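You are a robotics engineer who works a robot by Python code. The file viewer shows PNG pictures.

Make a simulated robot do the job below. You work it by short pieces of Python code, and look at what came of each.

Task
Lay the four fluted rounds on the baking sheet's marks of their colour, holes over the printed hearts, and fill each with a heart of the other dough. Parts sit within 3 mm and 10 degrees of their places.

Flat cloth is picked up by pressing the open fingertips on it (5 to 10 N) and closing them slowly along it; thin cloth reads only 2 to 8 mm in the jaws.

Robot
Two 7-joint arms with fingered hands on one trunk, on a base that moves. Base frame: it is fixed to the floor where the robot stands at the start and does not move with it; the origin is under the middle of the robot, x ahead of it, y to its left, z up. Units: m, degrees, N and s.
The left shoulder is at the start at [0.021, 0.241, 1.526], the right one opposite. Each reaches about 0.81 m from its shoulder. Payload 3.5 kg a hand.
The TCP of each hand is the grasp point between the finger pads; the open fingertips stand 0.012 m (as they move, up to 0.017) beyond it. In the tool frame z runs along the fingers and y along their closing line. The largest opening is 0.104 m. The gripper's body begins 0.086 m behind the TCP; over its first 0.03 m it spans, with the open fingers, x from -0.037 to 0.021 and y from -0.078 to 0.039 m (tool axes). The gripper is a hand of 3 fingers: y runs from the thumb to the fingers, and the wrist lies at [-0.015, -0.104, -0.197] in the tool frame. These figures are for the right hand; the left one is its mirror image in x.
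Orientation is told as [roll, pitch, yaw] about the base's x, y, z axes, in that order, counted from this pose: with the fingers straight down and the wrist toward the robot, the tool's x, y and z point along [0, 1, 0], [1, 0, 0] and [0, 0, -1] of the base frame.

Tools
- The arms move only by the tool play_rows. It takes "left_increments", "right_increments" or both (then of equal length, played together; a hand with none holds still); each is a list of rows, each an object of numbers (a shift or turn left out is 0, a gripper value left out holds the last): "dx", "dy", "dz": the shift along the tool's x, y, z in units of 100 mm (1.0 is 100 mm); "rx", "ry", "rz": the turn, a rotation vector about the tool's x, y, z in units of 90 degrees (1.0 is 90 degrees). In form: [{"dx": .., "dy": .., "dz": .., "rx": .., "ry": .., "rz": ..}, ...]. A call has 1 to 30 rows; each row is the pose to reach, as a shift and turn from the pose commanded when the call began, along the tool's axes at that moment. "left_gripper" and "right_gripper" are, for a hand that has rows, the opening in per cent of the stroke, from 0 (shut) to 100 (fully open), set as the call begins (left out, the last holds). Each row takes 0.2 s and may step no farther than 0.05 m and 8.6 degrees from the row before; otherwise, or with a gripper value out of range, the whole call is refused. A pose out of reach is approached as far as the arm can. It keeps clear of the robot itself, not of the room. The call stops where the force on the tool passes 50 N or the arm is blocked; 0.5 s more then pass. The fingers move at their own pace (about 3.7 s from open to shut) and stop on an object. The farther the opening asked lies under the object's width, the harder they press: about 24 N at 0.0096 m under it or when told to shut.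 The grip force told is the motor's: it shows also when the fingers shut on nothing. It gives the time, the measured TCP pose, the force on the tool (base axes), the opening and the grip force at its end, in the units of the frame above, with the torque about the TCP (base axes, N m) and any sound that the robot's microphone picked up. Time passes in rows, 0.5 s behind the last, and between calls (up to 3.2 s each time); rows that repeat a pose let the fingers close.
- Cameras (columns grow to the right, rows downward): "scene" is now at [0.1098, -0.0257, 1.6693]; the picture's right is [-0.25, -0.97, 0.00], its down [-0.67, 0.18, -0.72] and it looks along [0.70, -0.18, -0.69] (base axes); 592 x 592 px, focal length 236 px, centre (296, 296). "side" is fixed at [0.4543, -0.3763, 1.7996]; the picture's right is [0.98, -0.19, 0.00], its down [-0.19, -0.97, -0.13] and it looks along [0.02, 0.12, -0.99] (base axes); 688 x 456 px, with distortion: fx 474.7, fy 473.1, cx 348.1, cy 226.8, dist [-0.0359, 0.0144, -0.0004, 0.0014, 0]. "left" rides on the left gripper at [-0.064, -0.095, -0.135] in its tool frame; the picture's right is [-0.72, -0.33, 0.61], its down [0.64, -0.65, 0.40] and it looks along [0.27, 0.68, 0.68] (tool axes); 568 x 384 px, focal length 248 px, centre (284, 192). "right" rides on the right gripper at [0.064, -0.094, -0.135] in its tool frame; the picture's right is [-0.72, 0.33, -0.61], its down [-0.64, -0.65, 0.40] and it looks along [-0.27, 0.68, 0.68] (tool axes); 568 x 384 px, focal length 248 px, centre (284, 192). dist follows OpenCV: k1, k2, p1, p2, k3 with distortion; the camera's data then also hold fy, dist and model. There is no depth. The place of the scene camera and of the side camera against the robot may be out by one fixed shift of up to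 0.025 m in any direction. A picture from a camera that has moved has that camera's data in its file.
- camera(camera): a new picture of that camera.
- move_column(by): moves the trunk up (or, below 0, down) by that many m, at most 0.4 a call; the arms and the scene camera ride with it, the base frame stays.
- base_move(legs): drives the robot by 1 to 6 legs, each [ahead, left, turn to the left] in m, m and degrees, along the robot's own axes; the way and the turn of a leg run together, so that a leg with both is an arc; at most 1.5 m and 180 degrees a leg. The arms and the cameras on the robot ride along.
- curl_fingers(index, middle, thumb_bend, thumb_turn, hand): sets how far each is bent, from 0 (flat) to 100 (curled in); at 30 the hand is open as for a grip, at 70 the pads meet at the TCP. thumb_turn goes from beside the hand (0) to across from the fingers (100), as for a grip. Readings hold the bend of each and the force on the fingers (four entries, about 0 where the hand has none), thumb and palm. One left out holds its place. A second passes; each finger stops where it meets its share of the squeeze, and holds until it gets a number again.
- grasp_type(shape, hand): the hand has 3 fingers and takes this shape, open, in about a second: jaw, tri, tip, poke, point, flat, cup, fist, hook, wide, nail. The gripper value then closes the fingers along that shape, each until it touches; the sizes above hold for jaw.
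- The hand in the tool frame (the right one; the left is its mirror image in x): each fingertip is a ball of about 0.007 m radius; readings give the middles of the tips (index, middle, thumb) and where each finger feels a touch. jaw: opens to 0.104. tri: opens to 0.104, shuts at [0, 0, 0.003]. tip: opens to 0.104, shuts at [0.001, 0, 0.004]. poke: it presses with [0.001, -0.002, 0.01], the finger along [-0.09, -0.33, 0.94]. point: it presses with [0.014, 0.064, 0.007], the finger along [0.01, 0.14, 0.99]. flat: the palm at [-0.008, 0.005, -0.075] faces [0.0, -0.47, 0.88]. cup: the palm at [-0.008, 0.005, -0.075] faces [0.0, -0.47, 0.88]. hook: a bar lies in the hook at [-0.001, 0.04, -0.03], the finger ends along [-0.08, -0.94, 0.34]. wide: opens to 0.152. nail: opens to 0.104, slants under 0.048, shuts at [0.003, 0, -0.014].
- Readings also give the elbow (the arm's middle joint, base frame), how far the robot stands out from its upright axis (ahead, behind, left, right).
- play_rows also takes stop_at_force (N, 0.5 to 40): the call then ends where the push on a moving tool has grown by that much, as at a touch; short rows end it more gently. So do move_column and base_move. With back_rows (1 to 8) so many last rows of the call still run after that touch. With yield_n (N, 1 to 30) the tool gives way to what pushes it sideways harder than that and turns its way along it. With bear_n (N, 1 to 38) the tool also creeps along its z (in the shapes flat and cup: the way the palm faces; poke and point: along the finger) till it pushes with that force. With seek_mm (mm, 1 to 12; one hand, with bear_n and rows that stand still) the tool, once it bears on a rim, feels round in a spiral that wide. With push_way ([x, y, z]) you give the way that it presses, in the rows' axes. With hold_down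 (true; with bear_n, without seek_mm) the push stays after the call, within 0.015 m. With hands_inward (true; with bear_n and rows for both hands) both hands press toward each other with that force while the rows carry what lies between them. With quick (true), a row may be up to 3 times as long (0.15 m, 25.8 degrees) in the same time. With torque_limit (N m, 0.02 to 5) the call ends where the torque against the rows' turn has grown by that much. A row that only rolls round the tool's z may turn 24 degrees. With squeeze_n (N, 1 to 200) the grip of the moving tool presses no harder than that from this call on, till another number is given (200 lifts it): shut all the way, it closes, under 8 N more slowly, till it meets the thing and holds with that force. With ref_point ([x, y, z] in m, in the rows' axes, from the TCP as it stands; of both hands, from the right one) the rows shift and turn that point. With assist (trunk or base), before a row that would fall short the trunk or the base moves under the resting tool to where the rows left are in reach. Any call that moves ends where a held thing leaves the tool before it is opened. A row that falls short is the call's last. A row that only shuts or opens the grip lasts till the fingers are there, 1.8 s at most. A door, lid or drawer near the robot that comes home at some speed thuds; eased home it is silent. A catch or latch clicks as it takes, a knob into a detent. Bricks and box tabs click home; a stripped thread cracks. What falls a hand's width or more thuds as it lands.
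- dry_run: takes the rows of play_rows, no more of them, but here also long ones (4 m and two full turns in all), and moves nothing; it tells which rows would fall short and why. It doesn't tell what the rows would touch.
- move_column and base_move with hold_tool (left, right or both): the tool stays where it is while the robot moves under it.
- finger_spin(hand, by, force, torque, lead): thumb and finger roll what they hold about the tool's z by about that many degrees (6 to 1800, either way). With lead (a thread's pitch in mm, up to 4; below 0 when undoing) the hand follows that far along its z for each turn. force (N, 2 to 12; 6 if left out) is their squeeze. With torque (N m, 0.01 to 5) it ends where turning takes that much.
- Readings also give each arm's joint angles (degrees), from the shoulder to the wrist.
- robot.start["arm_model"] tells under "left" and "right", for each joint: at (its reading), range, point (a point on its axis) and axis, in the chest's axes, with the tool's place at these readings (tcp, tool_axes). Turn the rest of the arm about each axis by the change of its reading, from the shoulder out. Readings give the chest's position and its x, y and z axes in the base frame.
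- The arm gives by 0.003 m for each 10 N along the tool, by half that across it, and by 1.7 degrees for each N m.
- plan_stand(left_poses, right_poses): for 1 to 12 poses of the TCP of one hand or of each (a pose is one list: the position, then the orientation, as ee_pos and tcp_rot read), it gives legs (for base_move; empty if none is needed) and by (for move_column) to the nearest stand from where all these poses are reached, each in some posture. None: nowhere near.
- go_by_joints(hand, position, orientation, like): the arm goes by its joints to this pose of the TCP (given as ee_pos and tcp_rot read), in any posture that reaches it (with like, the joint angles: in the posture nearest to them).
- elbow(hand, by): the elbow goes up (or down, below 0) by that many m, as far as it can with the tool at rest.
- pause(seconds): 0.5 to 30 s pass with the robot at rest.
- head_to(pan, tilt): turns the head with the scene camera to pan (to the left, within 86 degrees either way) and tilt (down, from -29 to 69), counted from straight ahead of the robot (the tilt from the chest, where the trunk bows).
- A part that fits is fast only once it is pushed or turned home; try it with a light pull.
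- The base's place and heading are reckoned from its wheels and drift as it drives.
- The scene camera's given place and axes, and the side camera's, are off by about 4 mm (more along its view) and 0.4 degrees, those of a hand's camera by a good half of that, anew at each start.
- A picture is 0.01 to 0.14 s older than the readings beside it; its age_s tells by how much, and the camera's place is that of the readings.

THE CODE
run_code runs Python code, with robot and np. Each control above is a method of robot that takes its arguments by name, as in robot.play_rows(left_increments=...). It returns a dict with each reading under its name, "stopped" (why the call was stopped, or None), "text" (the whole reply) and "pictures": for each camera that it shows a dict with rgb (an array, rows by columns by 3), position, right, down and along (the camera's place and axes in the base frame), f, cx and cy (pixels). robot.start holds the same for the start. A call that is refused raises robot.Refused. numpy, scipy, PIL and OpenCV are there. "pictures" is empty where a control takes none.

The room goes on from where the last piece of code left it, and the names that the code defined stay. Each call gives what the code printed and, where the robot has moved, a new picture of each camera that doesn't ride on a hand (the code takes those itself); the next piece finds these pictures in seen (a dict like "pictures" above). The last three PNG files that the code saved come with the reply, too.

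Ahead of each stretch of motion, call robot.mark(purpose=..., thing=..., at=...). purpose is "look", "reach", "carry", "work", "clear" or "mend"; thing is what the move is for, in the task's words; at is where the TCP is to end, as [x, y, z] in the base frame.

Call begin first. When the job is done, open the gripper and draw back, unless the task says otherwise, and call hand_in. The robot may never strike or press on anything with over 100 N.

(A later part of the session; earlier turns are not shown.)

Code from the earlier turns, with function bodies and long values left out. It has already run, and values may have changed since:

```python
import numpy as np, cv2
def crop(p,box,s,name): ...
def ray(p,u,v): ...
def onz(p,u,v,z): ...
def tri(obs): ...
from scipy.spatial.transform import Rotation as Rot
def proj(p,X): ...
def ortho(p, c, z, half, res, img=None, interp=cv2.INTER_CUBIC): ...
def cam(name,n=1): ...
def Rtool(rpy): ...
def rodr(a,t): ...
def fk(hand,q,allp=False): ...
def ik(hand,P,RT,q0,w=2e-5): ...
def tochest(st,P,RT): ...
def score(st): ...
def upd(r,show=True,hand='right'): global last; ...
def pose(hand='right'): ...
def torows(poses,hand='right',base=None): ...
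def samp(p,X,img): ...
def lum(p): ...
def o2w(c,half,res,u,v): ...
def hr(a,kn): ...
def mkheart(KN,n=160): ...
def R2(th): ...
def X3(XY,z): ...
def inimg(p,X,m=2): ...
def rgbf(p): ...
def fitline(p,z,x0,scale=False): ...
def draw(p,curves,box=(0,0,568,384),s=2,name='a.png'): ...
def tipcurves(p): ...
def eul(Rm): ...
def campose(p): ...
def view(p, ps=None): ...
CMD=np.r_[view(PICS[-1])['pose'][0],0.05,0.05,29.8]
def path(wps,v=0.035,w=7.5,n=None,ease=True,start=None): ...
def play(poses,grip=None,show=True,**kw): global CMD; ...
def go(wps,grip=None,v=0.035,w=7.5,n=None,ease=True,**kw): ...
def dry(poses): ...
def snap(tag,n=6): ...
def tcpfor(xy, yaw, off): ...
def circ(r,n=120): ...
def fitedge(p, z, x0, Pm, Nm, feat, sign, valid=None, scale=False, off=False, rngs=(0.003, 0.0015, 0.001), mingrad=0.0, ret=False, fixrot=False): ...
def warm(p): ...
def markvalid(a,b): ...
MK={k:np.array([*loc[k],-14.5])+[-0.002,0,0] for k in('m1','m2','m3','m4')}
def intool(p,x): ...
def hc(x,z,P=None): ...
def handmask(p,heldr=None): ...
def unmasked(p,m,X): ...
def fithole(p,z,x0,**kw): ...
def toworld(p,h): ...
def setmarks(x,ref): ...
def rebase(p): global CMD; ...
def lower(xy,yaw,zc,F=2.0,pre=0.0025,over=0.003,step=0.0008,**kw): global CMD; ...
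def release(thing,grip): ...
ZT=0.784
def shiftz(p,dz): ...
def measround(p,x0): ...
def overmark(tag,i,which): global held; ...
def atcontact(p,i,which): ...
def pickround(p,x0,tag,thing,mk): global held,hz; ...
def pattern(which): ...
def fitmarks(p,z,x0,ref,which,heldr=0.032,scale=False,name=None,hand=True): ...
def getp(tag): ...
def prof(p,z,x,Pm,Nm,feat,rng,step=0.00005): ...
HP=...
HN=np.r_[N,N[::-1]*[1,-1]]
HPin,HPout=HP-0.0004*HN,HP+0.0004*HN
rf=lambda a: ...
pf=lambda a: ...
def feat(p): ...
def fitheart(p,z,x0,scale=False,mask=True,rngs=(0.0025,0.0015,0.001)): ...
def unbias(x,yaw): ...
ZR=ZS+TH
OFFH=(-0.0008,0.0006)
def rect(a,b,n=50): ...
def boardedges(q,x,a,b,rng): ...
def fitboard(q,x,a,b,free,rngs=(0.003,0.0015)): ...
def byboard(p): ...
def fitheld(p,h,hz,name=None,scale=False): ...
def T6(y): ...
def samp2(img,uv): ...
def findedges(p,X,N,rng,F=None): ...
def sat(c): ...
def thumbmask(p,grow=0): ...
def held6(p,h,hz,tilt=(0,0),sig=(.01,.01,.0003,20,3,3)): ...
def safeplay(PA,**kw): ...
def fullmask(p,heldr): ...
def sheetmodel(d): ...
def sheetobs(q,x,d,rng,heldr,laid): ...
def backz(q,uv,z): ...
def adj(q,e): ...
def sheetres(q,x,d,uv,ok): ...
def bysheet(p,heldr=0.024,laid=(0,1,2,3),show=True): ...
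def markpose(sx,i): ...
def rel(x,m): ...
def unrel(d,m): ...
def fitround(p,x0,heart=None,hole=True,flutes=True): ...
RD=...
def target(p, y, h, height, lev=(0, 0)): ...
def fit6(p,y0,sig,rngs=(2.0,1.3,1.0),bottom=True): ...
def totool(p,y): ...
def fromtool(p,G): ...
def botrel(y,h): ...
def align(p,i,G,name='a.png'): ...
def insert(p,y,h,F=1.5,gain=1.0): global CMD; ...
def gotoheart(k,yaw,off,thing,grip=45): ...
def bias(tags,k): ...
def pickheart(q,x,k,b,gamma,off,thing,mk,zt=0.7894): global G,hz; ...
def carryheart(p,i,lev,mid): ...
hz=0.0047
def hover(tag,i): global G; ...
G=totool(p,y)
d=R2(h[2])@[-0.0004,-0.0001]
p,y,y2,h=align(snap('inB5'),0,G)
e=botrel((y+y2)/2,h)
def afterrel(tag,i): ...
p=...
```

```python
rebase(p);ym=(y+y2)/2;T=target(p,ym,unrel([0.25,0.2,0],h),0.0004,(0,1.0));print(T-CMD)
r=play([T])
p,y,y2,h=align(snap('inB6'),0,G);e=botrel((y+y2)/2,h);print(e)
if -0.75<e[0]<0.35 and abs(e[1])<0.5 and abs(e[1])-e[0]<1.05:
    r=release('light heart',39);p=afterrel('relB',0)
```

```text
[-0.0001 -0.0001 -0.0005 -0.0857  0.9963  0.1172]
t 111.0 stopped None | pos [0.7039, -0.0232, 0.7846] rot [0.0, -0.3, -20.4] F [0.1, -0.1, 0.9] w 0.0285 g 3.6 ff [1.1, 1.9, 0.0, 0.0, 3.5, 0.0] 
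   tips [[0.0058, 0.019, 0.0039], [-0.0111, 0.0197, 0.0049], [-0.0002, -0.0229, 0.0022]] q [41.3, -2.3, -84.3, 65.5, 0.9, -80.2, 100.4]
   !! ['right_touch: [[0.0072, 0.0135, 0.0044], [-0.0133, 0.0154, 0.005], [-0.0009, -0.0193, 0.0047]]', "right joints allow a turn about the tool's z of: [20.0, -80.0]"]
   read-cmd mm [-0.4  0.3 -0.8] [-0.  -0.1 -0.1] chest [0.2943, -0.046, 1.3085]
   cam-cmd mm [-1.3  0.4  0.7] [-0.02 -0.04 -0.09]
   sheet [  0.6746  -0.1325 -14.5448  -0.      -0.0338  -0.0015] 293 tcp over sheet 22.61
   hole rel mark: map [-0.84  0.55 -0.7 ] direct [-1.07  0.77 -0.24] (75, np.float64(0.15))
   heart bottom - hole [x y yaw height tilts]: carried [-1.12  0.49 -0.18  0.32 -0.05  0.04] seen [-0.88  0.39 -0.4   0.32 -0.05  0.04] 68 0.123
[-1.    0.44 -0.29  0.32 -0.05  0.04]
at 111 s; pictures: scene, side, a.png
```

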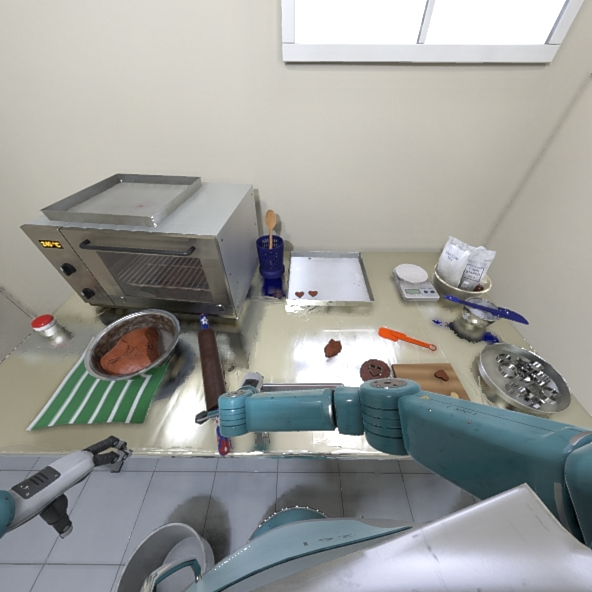

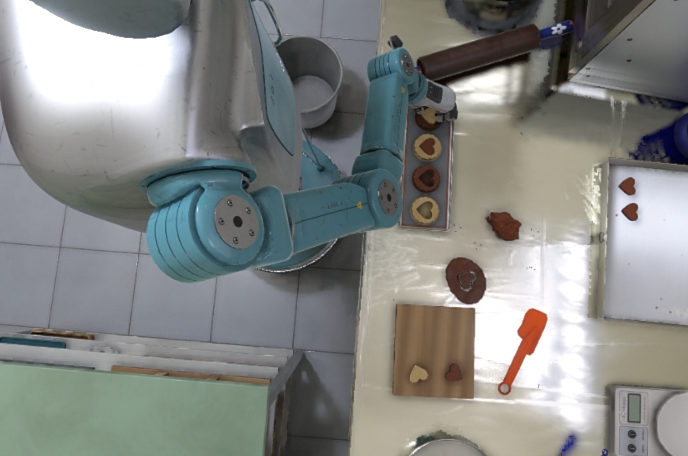

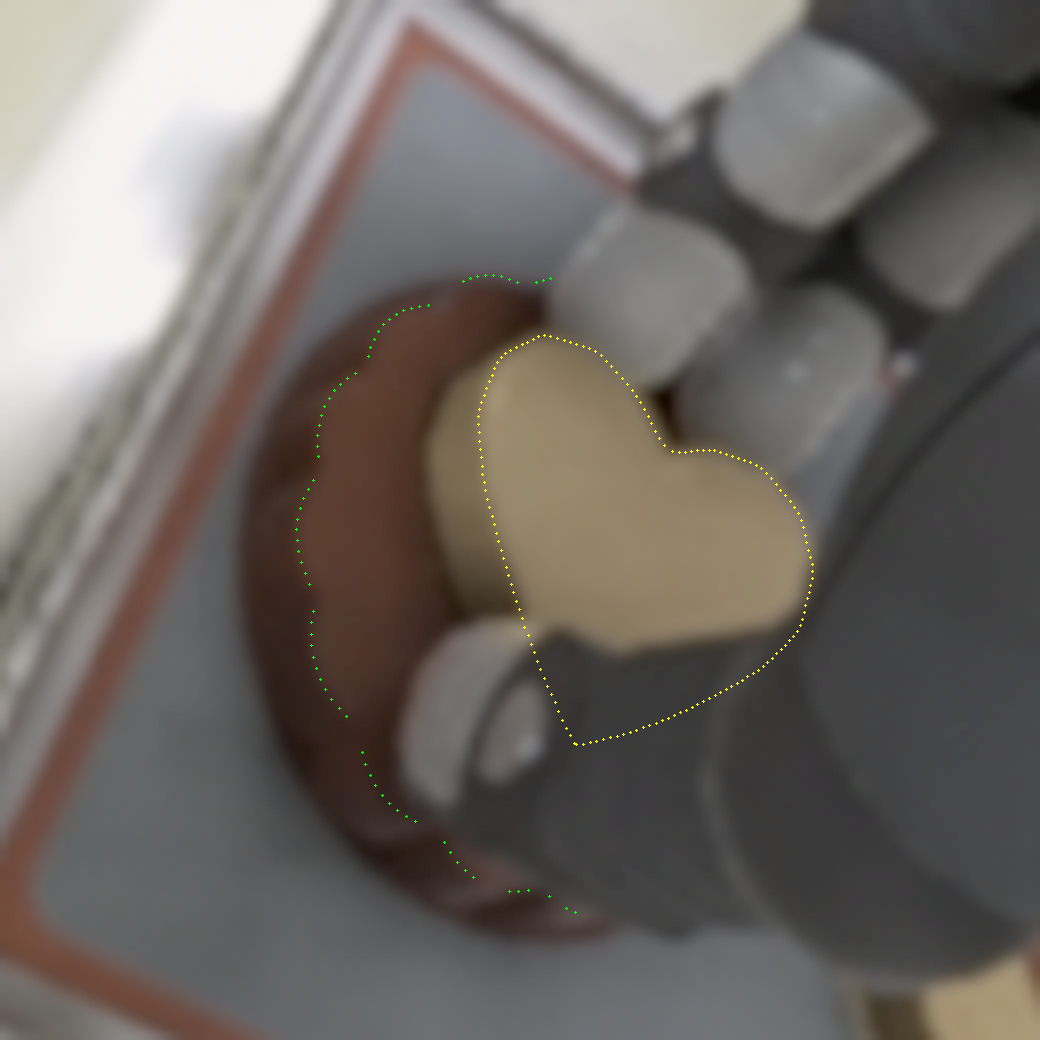

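```python
d=R2(h[2])@[0.0006,-0.0003]
r=play([CMD+[d[0],d[1],0,0,0,0]])
p,y,y2,h=align(snap('inB7'),0,G);e=botrel((y+y2)/2,h);print(e)
def fits(e,c=0.62):
    Pq=HPin@R2(e[2]).T+e[:2]/1000;return (((Pq-HPin)*HN).sum(1)*1000).max()<c
if fits(e):
    r=release('light heart',39);p=afterrel('relB',0)
```

```text
t 111.4 stopped None | pos [0.7048, -0.0236, 0.7855] rot [-0.2, -0.2, -20.4] F [-0.5, -0.4, 0.9] w 0.0286 g 3.0 ff [1.0, 1.7, 0.0, 0.0, 3.4, 0.1] 
   tips [[0.0058, 0.019, 0.0039], [-0.0111, 0.0197, 0.0049], [-0.0002, -0.0229, 0.0022]] q [41.3, -2.3, -84.3, 65.4, 0.9, -80.1, 100.3]
   !! ['right_touch: [[0.0067, 0.0122, 0.0037], [-0.0122, 0.0152, 0.0046], [-0.0007, -0.0201, 0.0059]]', "right joints allow a turn about the tool's z of: [20.0, -80.0]"]
   read-cmd mm [-0.   0.3  0.1] [-0.2  0.  -0.1] chest [0.2942, -0.046, 1.3085]
   cam-cmd mm [-1.  -0.1 -1.9] [-0.05 -0.08 -0.18]
   sheet [  0.6748  -0.1328 -14.534    0.0007  -0.0031  -0.0085] 292 tcp over sheet 22.5
   hole rel mark: map [-0.84  0.55 -0.7 ] direct [-1.06  0.74 -0.79] (72, np.float64(0.23))
   heart bottom - hole [x y yaw height tilts]: carried [-0.38  0.27  0.04  0.22 -0.13  0.07] seen [-0.36  0.13  0.17  0.22 -0.13  0.07] 73 0.181
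[-0.37  0.2   0.1   0.22 -0.13  0.07]
t 112.6 stopped None | pos [0.705, -0.0235, 0.7856] rot [-0.1, -0.3, -20.4] F [-0.2, -1.0, -0.1] w 0.0383 g 0.1 ff [0.0, 0.4, 0.1, 0.0, 0.0, 0.1] 
   tips [[0.0059, 0.0255, 0.0043], [-0.0114, 0.0263, 0.0044], [0.0007, -0.0283, 0.0031]] q [41.3, -2.3, -84.3, 65.3, 0.9, -80.1, 100.3]
   !! ['left_mean force: [0.06, 0.18, -0.08]', 'right_mean force: [-0.18, 0.12, 0.57]', 'right_touch: [-, [-0.0071, 0.024, 0.0118], -]', "right joints allow a turn about the tool's z of: [20.0, -80.0]"]
   read-cmd mm [0.2 0.4 0.2] [-0.1 -0.1 -0.1] chest [0.2942, -0.046, 1.3085]
   cam-cmd mm [-0.7  0.1 -1.8] [-0.03 -0.15 -0.17]
   sheet [  0.6748  -0.1328 -14.5332   0.0007  -0.0335  -0.0012] 289 tcp over sheet 22.64
round [-1.32  0.69 -1.55] (68, np.float64(0.17))
at 113 s; pictures: scene, side, a.png, b.png
```

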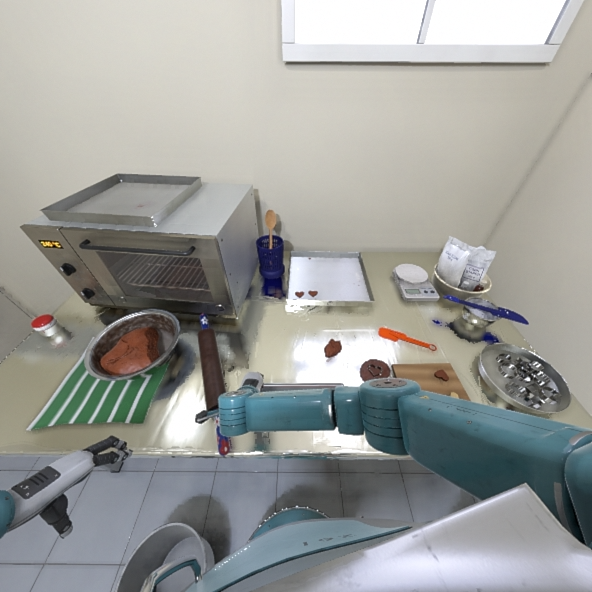

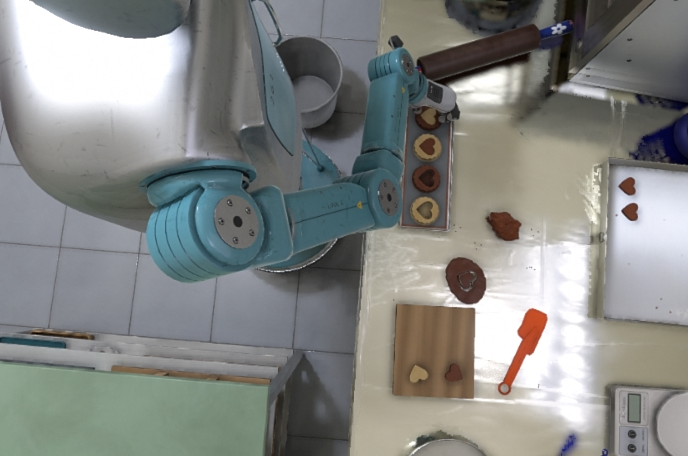

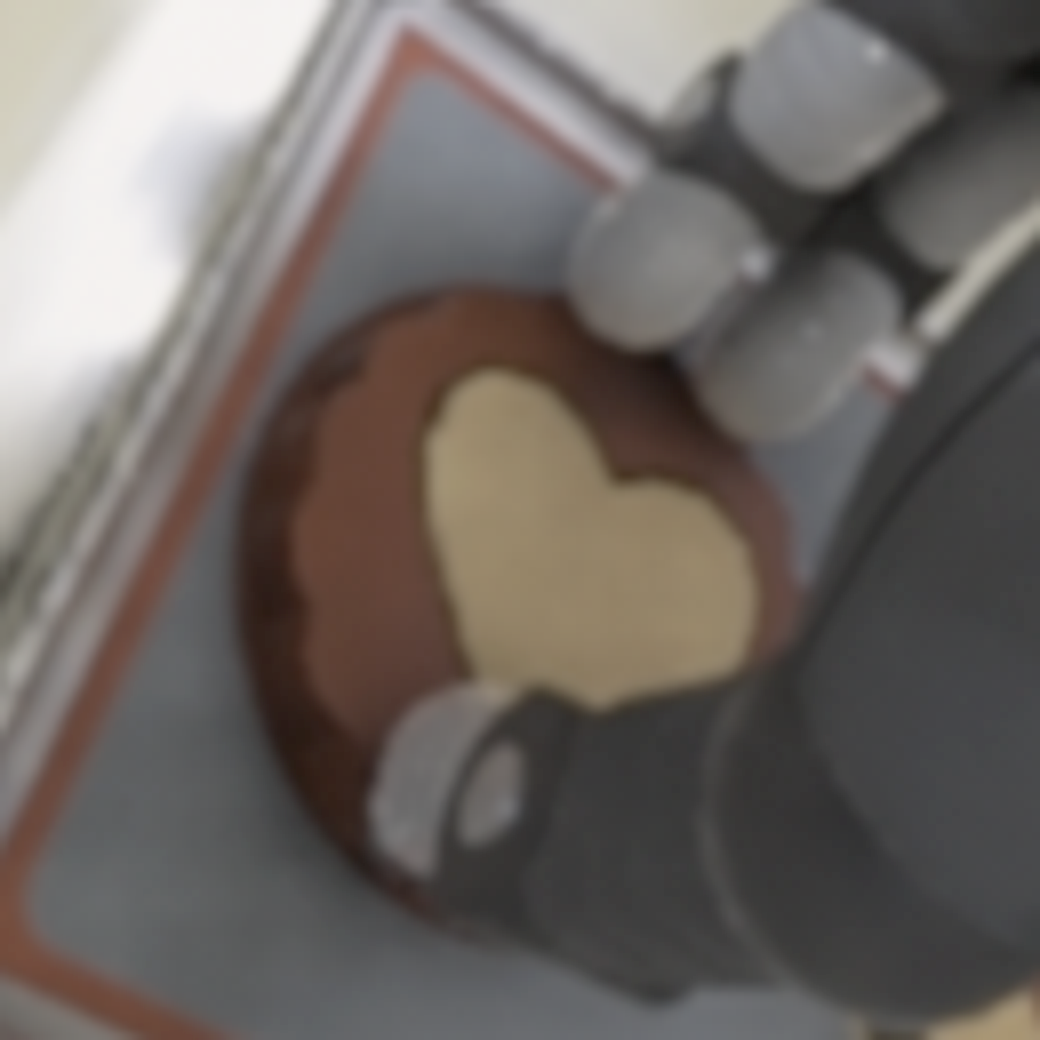

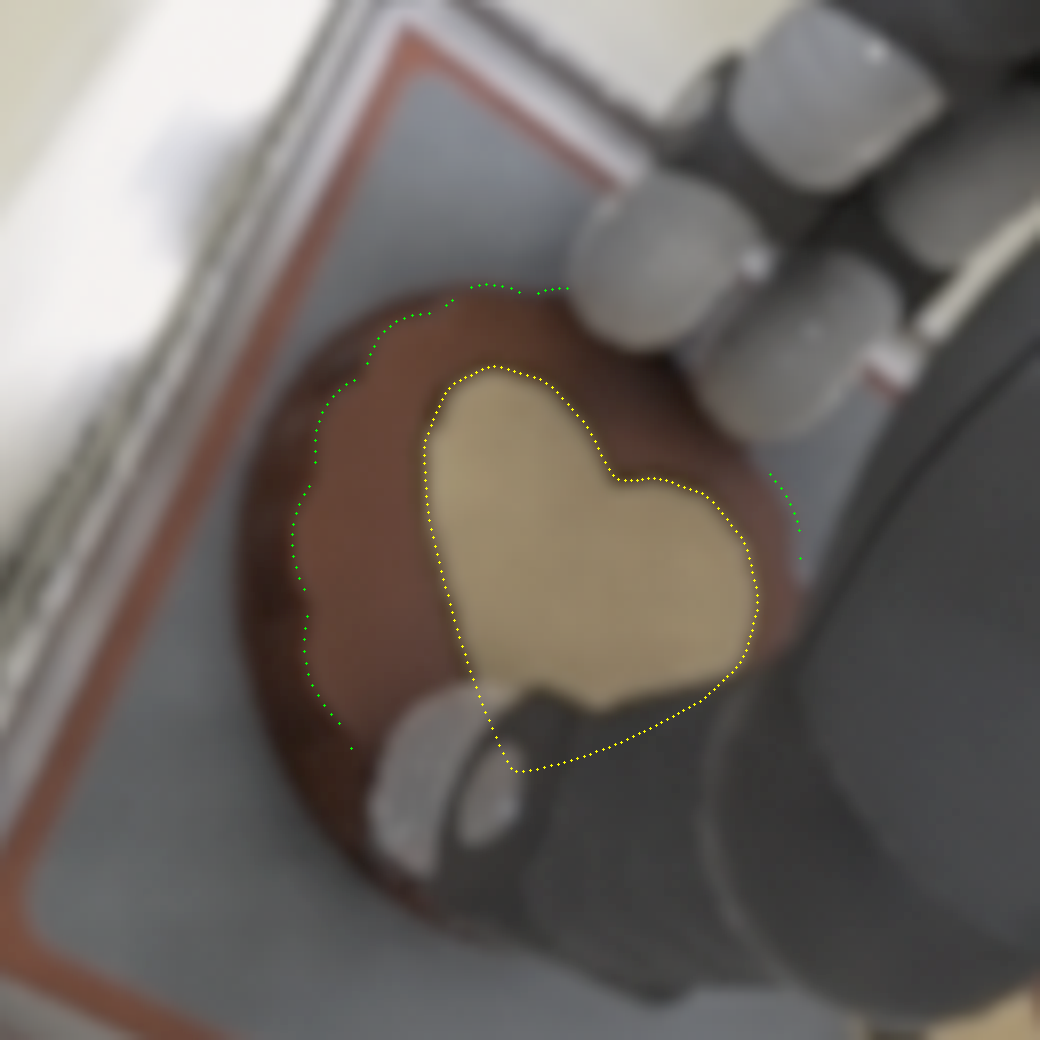

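```python
p,q,x=gotoheart('C',-84.2,OFFH,'light heart')
bC=bias(('atC','gripC'),'C')
print(p['pose'],q['pose'][0][2]+bC-0.00055)
```

```text
t 117.1 stopped None | pos [0.5594, -0.5739, 0.8031] rot [-0.1, -0.1, -84.3] F [-0.4, -0.6, -0.7] w 0.0465 g 0.0 ff [0.0, 0.0, 0.1, 0.1, 0.0, 0.0] 
   tips [[0.0061, 0.0298, 0.004], [-0.0116, 0.031, 0.0039], [0.0008, -0.0311, 0.0029]] q [13.5, 70.7, -57.9, 99.0, 22.3, -73.2, 134.2]
   !! ["right joints allow a turn about the tool's z of: [140.0, -80.0]"]
   read-cmd mm [0.7 0.3 1.1] [-0.1 -0.1 -0.1] chest [0.2943, -0.046, 1.3082]
   cam-cmd mm [ 1.2 -0.1  0.8] [-0.09 -0.05 -0.06]
   board [  0.6051  -0.5373 -13.7235   0.999    0.999 ] [38  9  0 27] 0.1 dz 0.16
(array([  0.5591,  -0.5758, -84.6566,   1.    ,   0.0002]), 116, 0.051) (array([  0.5591,  -0.5758, -84.6692,   1.0089,   0.    ]), 123, 0.06) (array([ 0.5597, -0.5741,  0.8031]), array([ -0.0945,  -0.0745, -84.2809]))
   round [  0.5568  -0.5729 -83.5531   1.    ] 137 0.049 tcp z 0.8035550589956155
   board [  0.6039  -0.5352 -13.5862   0.9957   0.9957] [48 15  0 22] 0.1 dz 0.7
   round [  0.5583  -0.5745 -84.3527   1.    ] 153 0.055 tcp z 0.7904085157274964
   board [  0.604   -0.535  -13.6713   0.9948   0.9948] [48 17  0 19] 0.1 dz 0.78
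('atC', 'gripC') [ 0.24 -0.22]
(array([ 0.5597, -0.5741,  0.8029]), array([ -0.0945,  -0.0745, -84.2809])) 0.8025609191624968
at 117 s; pictures: scene, side, a.png, c.png
```

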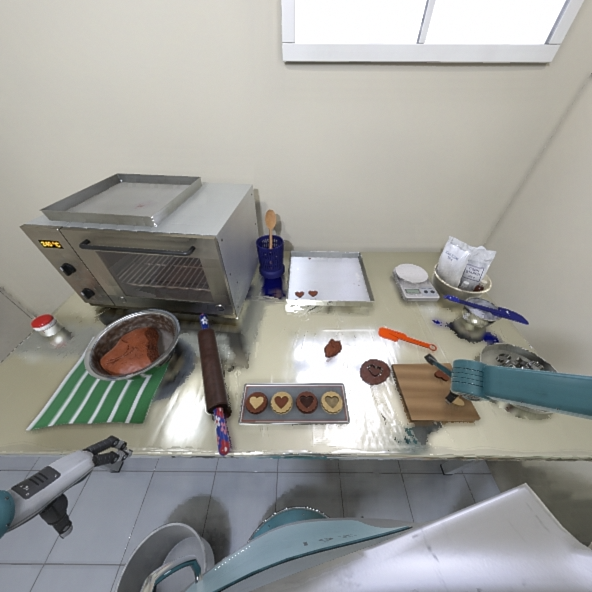

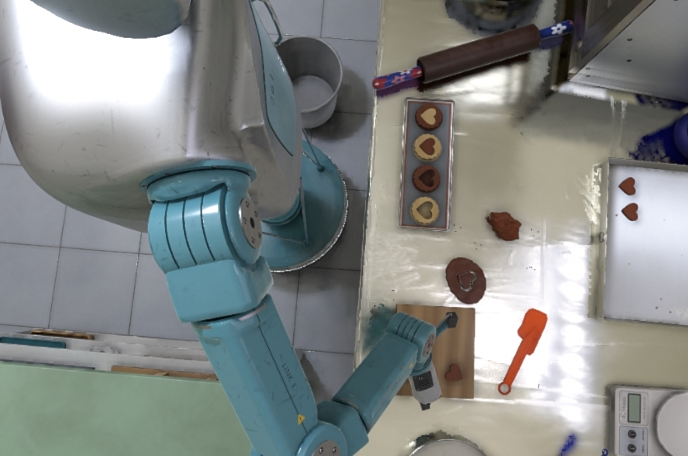

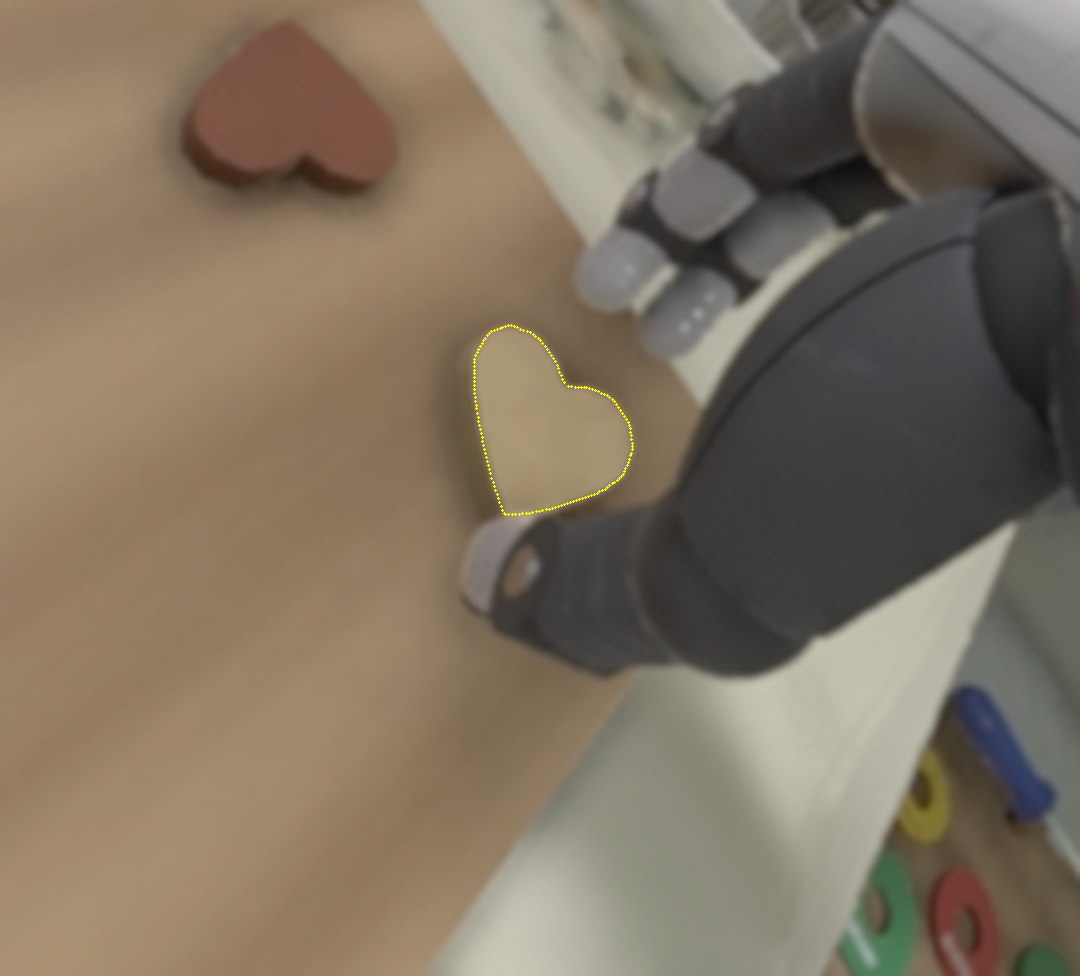

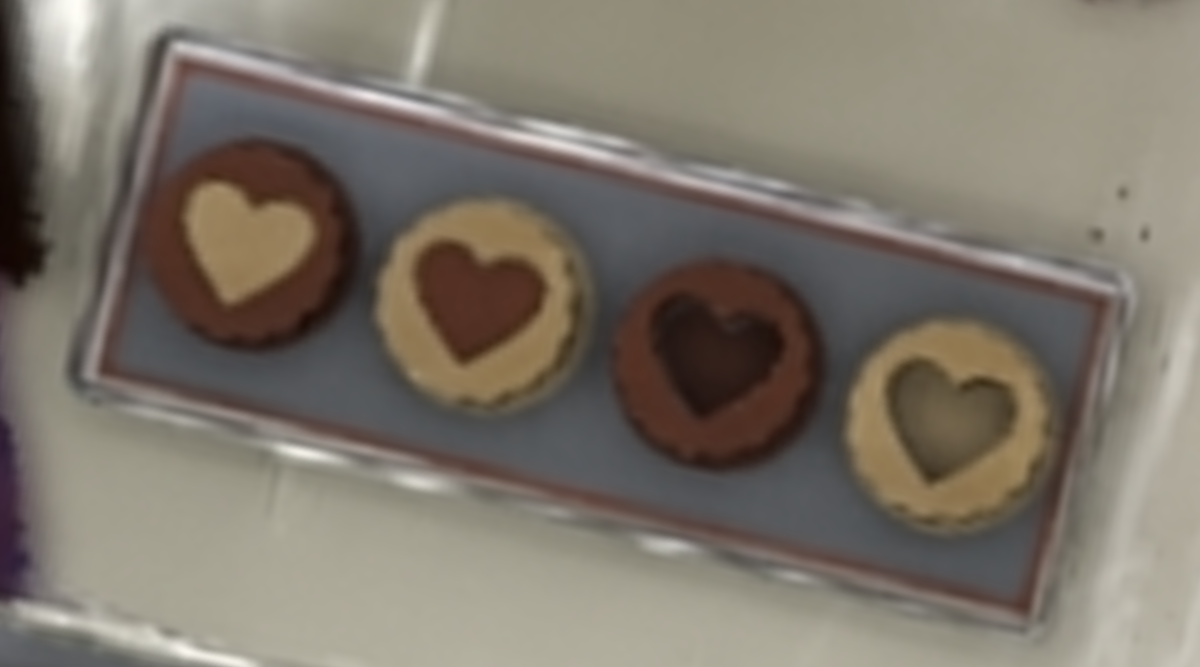

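```python
def pickheart(q,x,k,b,gamma,off,thing,mk,zt=0.7900):
    global hz,G
    x=fitheart(q,ZT,x)[0];rebase(q);yaw=x[2]+gamma;yaw-=360*round((yaw-CMD[5])/360);t=tcpfor(x,yaw,off)
    r=play(path([[*t,0.797,0,0,yaw],[*t,zt,0,0,yaw]],v=0.004,ease=False))
    p=shiftz(byboard(snap('lowh'+k)),b);a=fitheart(p,ZT,x);h=intool(p,a[0]);hz=p['pose'][0][2]-ZT;print('   heart in tool',h,a[1:],hz)
    draw(p,[(hc(a[0],ZT,HPin),(255,255,0))],(210,180,330,300),9)
    c=CMD.copy()
    if np.linalg.norm(h[:2]-off)>0.003 or not 0.004<hz<0.008: print('CHECK');return p
    if not 0.0055<hz<0.0063: c[2]-=hz-0.0059
    if abs(h[0]-off[0])>0.0008: c[:2]+=(Rtool((0,0,yaw))@[h[0]-off[0],0,0])[:2]
    r=play([c,c,c],grip=0,squeeze_n=3)
    p=shiftz(byboard(snap('griph'+k)),b);hz=p['pose'][0][2]-ZT
    y,n,e,X=fit6(p,np.r_[a[0][:2],ZT,a[0][2],0,0],(.01,.01,.00001,20,.01,.01),bottom=False,rngs=(3,2,1.5,1));G=totool(p,y);print('   gripped',intool(p,y[[0,1,3]]),hz,n,e)
    draw(p,[(X,(255,255,0))],(210,180,330,300),9,'b.png')
    if r['right_mean force'][2]>0.6 or r['right_grasp_force']<2.3: print('CHECK grip');return p
    return liftheart(k,thing,mk)
def liftheart(k,thing,mk):
    global G
    robot.mark(purpose='carry',thing=thing,at=[float(MK[mk][0]),float(MK[mk][1]),0.785])
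    c=CMD.copy();r=play([c+[0,0,dz,0,0,0] for dz in (0.002,0.006,0.013,0.022)])
    p=snap('lifth'+k);y,n,e,X=fit6(p,fromtool(p,G),(.01,.01,.0001,20,1.5,1.5));G=totool(p,y);print('   lifted',intool(p,y[[0,1,3]]),p['pose'][0][2]-y[2],y[4:],n,e)
    draw(p,[(X,(255,255,0))],(210,180,330,300),9)
    return p
b=-0.0004
p=pickheart(shiftz(q,b),x,'C',b,0,(-0.0006,0.0006),'light heart','m3')
```

```text
t 118.2 stopped None | pos [0.5589, -0.5758, 0.7903] rot [-0.1, -0.2, -84.2] F [-0.7, 0.0, -0.3] w 0.0465 g 0.0 ff [0.0, 0.0, 0.0, 0.0, 0.1, 0.0] 
   tips [[0.0061, 0.0298, 0.004], [-0.0116, 0.031, 0.0039], [0.0008, -0.0311, 0.0029]] q [13.3, 68.8, -58.2, 96.2, 21.1, -71.9, 134.0]
   !! ["right joints allow a turn about the tool's z of: [130.0, -80.0]"]
   read-cmd mm [-0.9 -0.9  0.3] [-0.1 -0.2  0.5] chest [0.2944, -0.046, 1.3082]
   cam-cmd mm [-1.6 -0.6  0.6] [-0.19 -0.17  0.47]
   board [  0.6044  -0.5374 -13.6589   0.9996   0.9996] [37  9  0 26] 0.09 dz 0.07
   heart in tool [-0.0001  0.0001 -0.3087] (110, 0.091) 0.006118418147129212
t 119.8 stopped None | pos [0.5588, -0.5757, 0.7906] rot [-0.1, -0.2, -84.2] F [0.1, 0.6, 0.5] w 0.0307 g 3.3 ff [2.0, 1.4, 0.0, 0.1, 3.2, 0.1] 
   tips [[0.0064, 0.0206, 0.0037], [-0.0103, 0.0205, 0.0043], [0.0003, -0.0253, 0.0027]] q [13.3, 68.9, -58.1, 96.2, 21.1, -71.9, 134.1]
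   !! ['left_mean force: [0.1, 0.09, -0.04]', 'right_mean force: [-0.01, -0.04, 0.09]', 'right_touch: [[0.0073, 0.0149, 0.0055], [-0.0116, 0.0167, 0.0053], [-0.0009, -0.0186, 0.0054]]', "right joints allow a turn about the tool's z of: [130.0, -80.0]"]
   read-cmd mm [-1.  -0.8  0.6] [-0.1 -0.2  0.5] chest [0.2943, -0.046, 1.3082]
   cam-cmd mm [-1.7 -0.5  0.9] [-0.18 -0.18  0.47]
   board [  0.6044  -0.5372 -13.6857   1.0004   1.0004] [37  9  0 27] 0.09 dz -0.06
   gripped [ 0.0003 -0.0001  0.0245] 0.006287741657434176 89 0.102
t 121.1 stopped None | pos [0.5586, -0.5748, 0.8108] rot [-0.1, -0.2, -84.2] F [-0.5, 0.2, 0.2] w 0.0306 g 3.1 ff [1.8, 1.3, 0.0, 0.0, 2.9, 0.1] 
   tips [[0.0064, 0.0206, 0.0037], [-0.0103, 0.0205, 0.0043], [0.0003, -0.0253, 0.0027]] q [13.1, 72.2, -57.1, 100.7, 22.9, -73.7, 134.1]
   !! ['right_touch: [[0.0072, 0.0149, 0.0057], [-0.0111, 0.0153, 0.0045], [-0.001, -0.019, 0.0052]]', "right joints allow a turn about the tool's z of: [120.0, -80.0]"]
   read-cmd mm [-1.2  0.1 -1.2] [-0.1 -0.2  0.5] chest [0.2943, -0.0461, 1.3082]
   cam-cmd mm [-1.1 -0.8 -0. ] [-0.16 -0.18  0.37]
   lifted [ 0.0003 -0.0002 -0.5575] 0.006298853223567935 [-0.6448 -0.2774] 112 0.21
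at 121 s; pictures: scene, side, b.png, a.png
```

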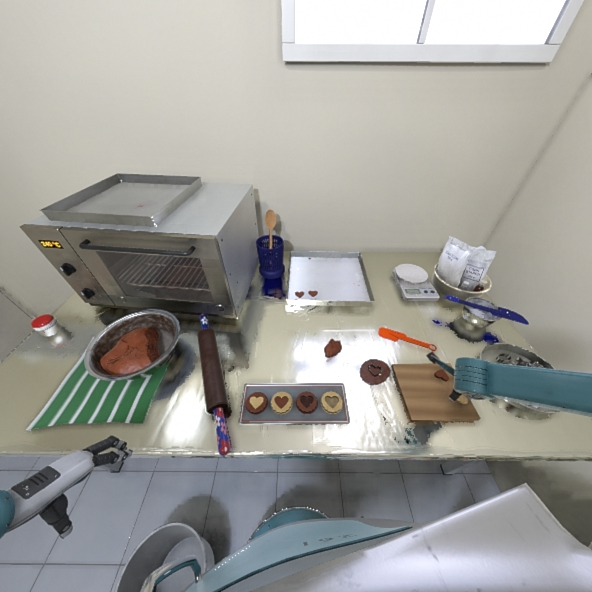

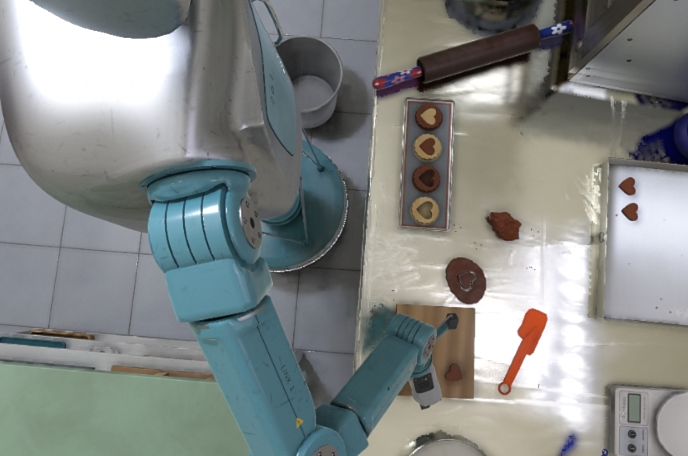

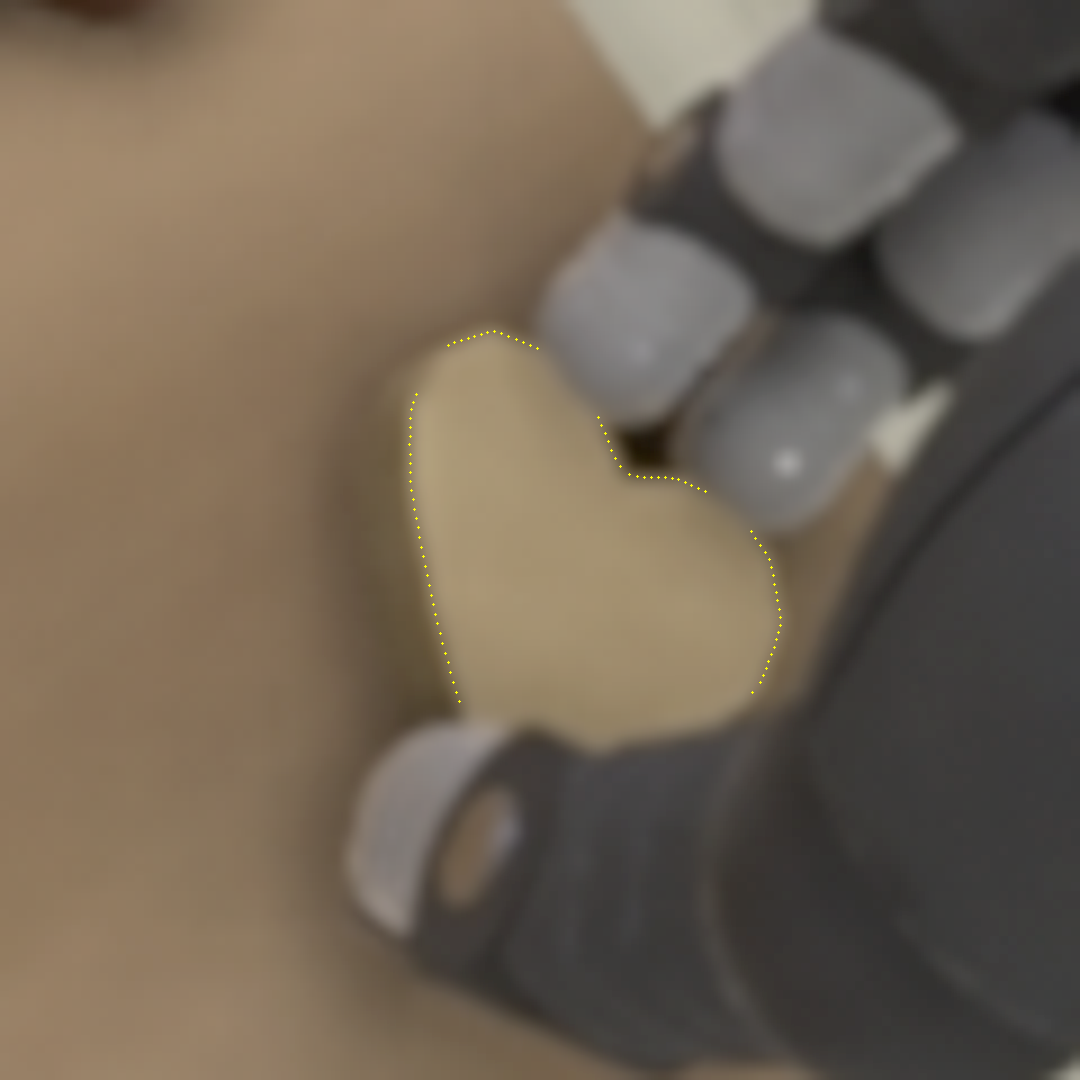

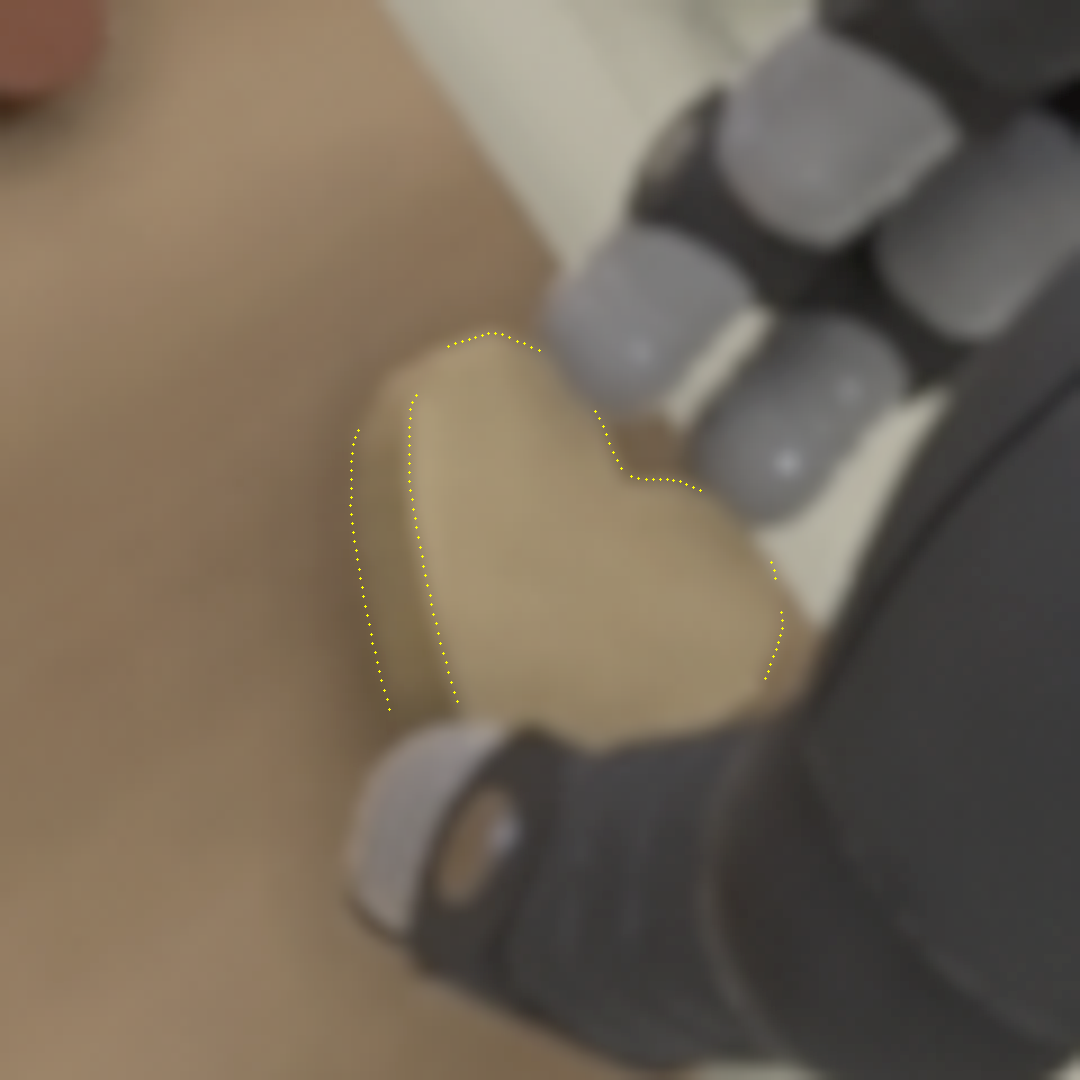

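```python
def carryheart(p,i,lev,mid,height=0.006):
    y=fromtool(p,G);h=unrel(RD[i],markpose(np.array([0.6743,-0.1322,-14.55]),i));h[2]=y[3]+((h[2]-y[3]-mid[1]+180)%360-180)+mid[1]
    T=target(p,y,h,height,lev);T[5]=CMD[5]+h[2]-y[3];T[3:5]=eul(Rot.from_rotvec(np.r_[R2(h[2])@lev,0],degrees=True).as_matrix()@Rtool((0,0,T[5])))[:2];dy=T[5]-CMD[5]
    PA=path([np.r_[CMD[:2]+0.18*(T[:2]-CMD[:2]),0.833,0,0,CMD[5]+mid[0]*dy],T+[-0.004,-0.02,0.022,0,0,-0.04*dy],T],w=mid[2])
    print(len(PA),T);return PA
r=safeplay(carryheart(p,2,(0,0),(0.18,70,6.5)))
p,y,y2,h=hover('hovC',2)
```

```text
15 [  0.6662  -0.1668   0.7926   0.       0.     -15.2123]
t 124.6 stopped None | pos [0.6646, -0.1666, 0.7912] rot [0.0, 0.2, -15.0] F [0.3, 0.0, -0.3] w 0.028 g 2.4 ff [1.6, 1.6, 0.0, 0.1, 2.8, 0.0] 
   tips [[0.0064, 0.0206, 0.0037], [-0.0103, 0.0205, 0.0043], [0.0003, -0.0253, 0.0027]] q [33.7, 28.0, -80.1, 98.3, -2.4, -78.6, 94.2]
   !! ['right_touch: [[0.0066, 0.0151, 0.0047], [-0.0105, 0.016, 0.0053], [-0.001, -0.0196, 0.0066]]', "right joints allow a turn about the tool's z of: [130.0, -90.0]"]
   read-cmd mm [-1.6  0.2 -1.4] [0.  0.2 0.2] chest [0.2942, -0.0461, 1.3085]
   cam-cmd mm [-1.3 -0.3 -0.9] [ 0.08 -0.03  0.13]
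   sheet [  0.6747  -0.1321 -14.5744  -0.0001  -0.0621  -0.1616] 397 tcp over sheet 28.59
   held [ 0.0005 -0.0004 -0.3754] [ 0.0005 -0.0004  0.0063] [-0.7412 -0.6642] 122 0.138
   sheet [  0.6747  -0.1321 -14.5744  -0.0001  -0.0621  -0.1616] 397 tcp over sheet 28.59
   hole rel mark: map [ 0.23  0.56 -0.8 ] direct [ 0.36  0.19 -1.87] (111, np.float64(0.17))
   heart bottom - hole [x y yaw height tilts]: carried [-1.92 -0.26  0.49  4.71 -0.74 -0.66] seen [-1.89 -0.28 -0.02  4.71 -0.74 -0.66] 88 0.139
at 125 s; pictures: scene, side, b.png, a.png
```

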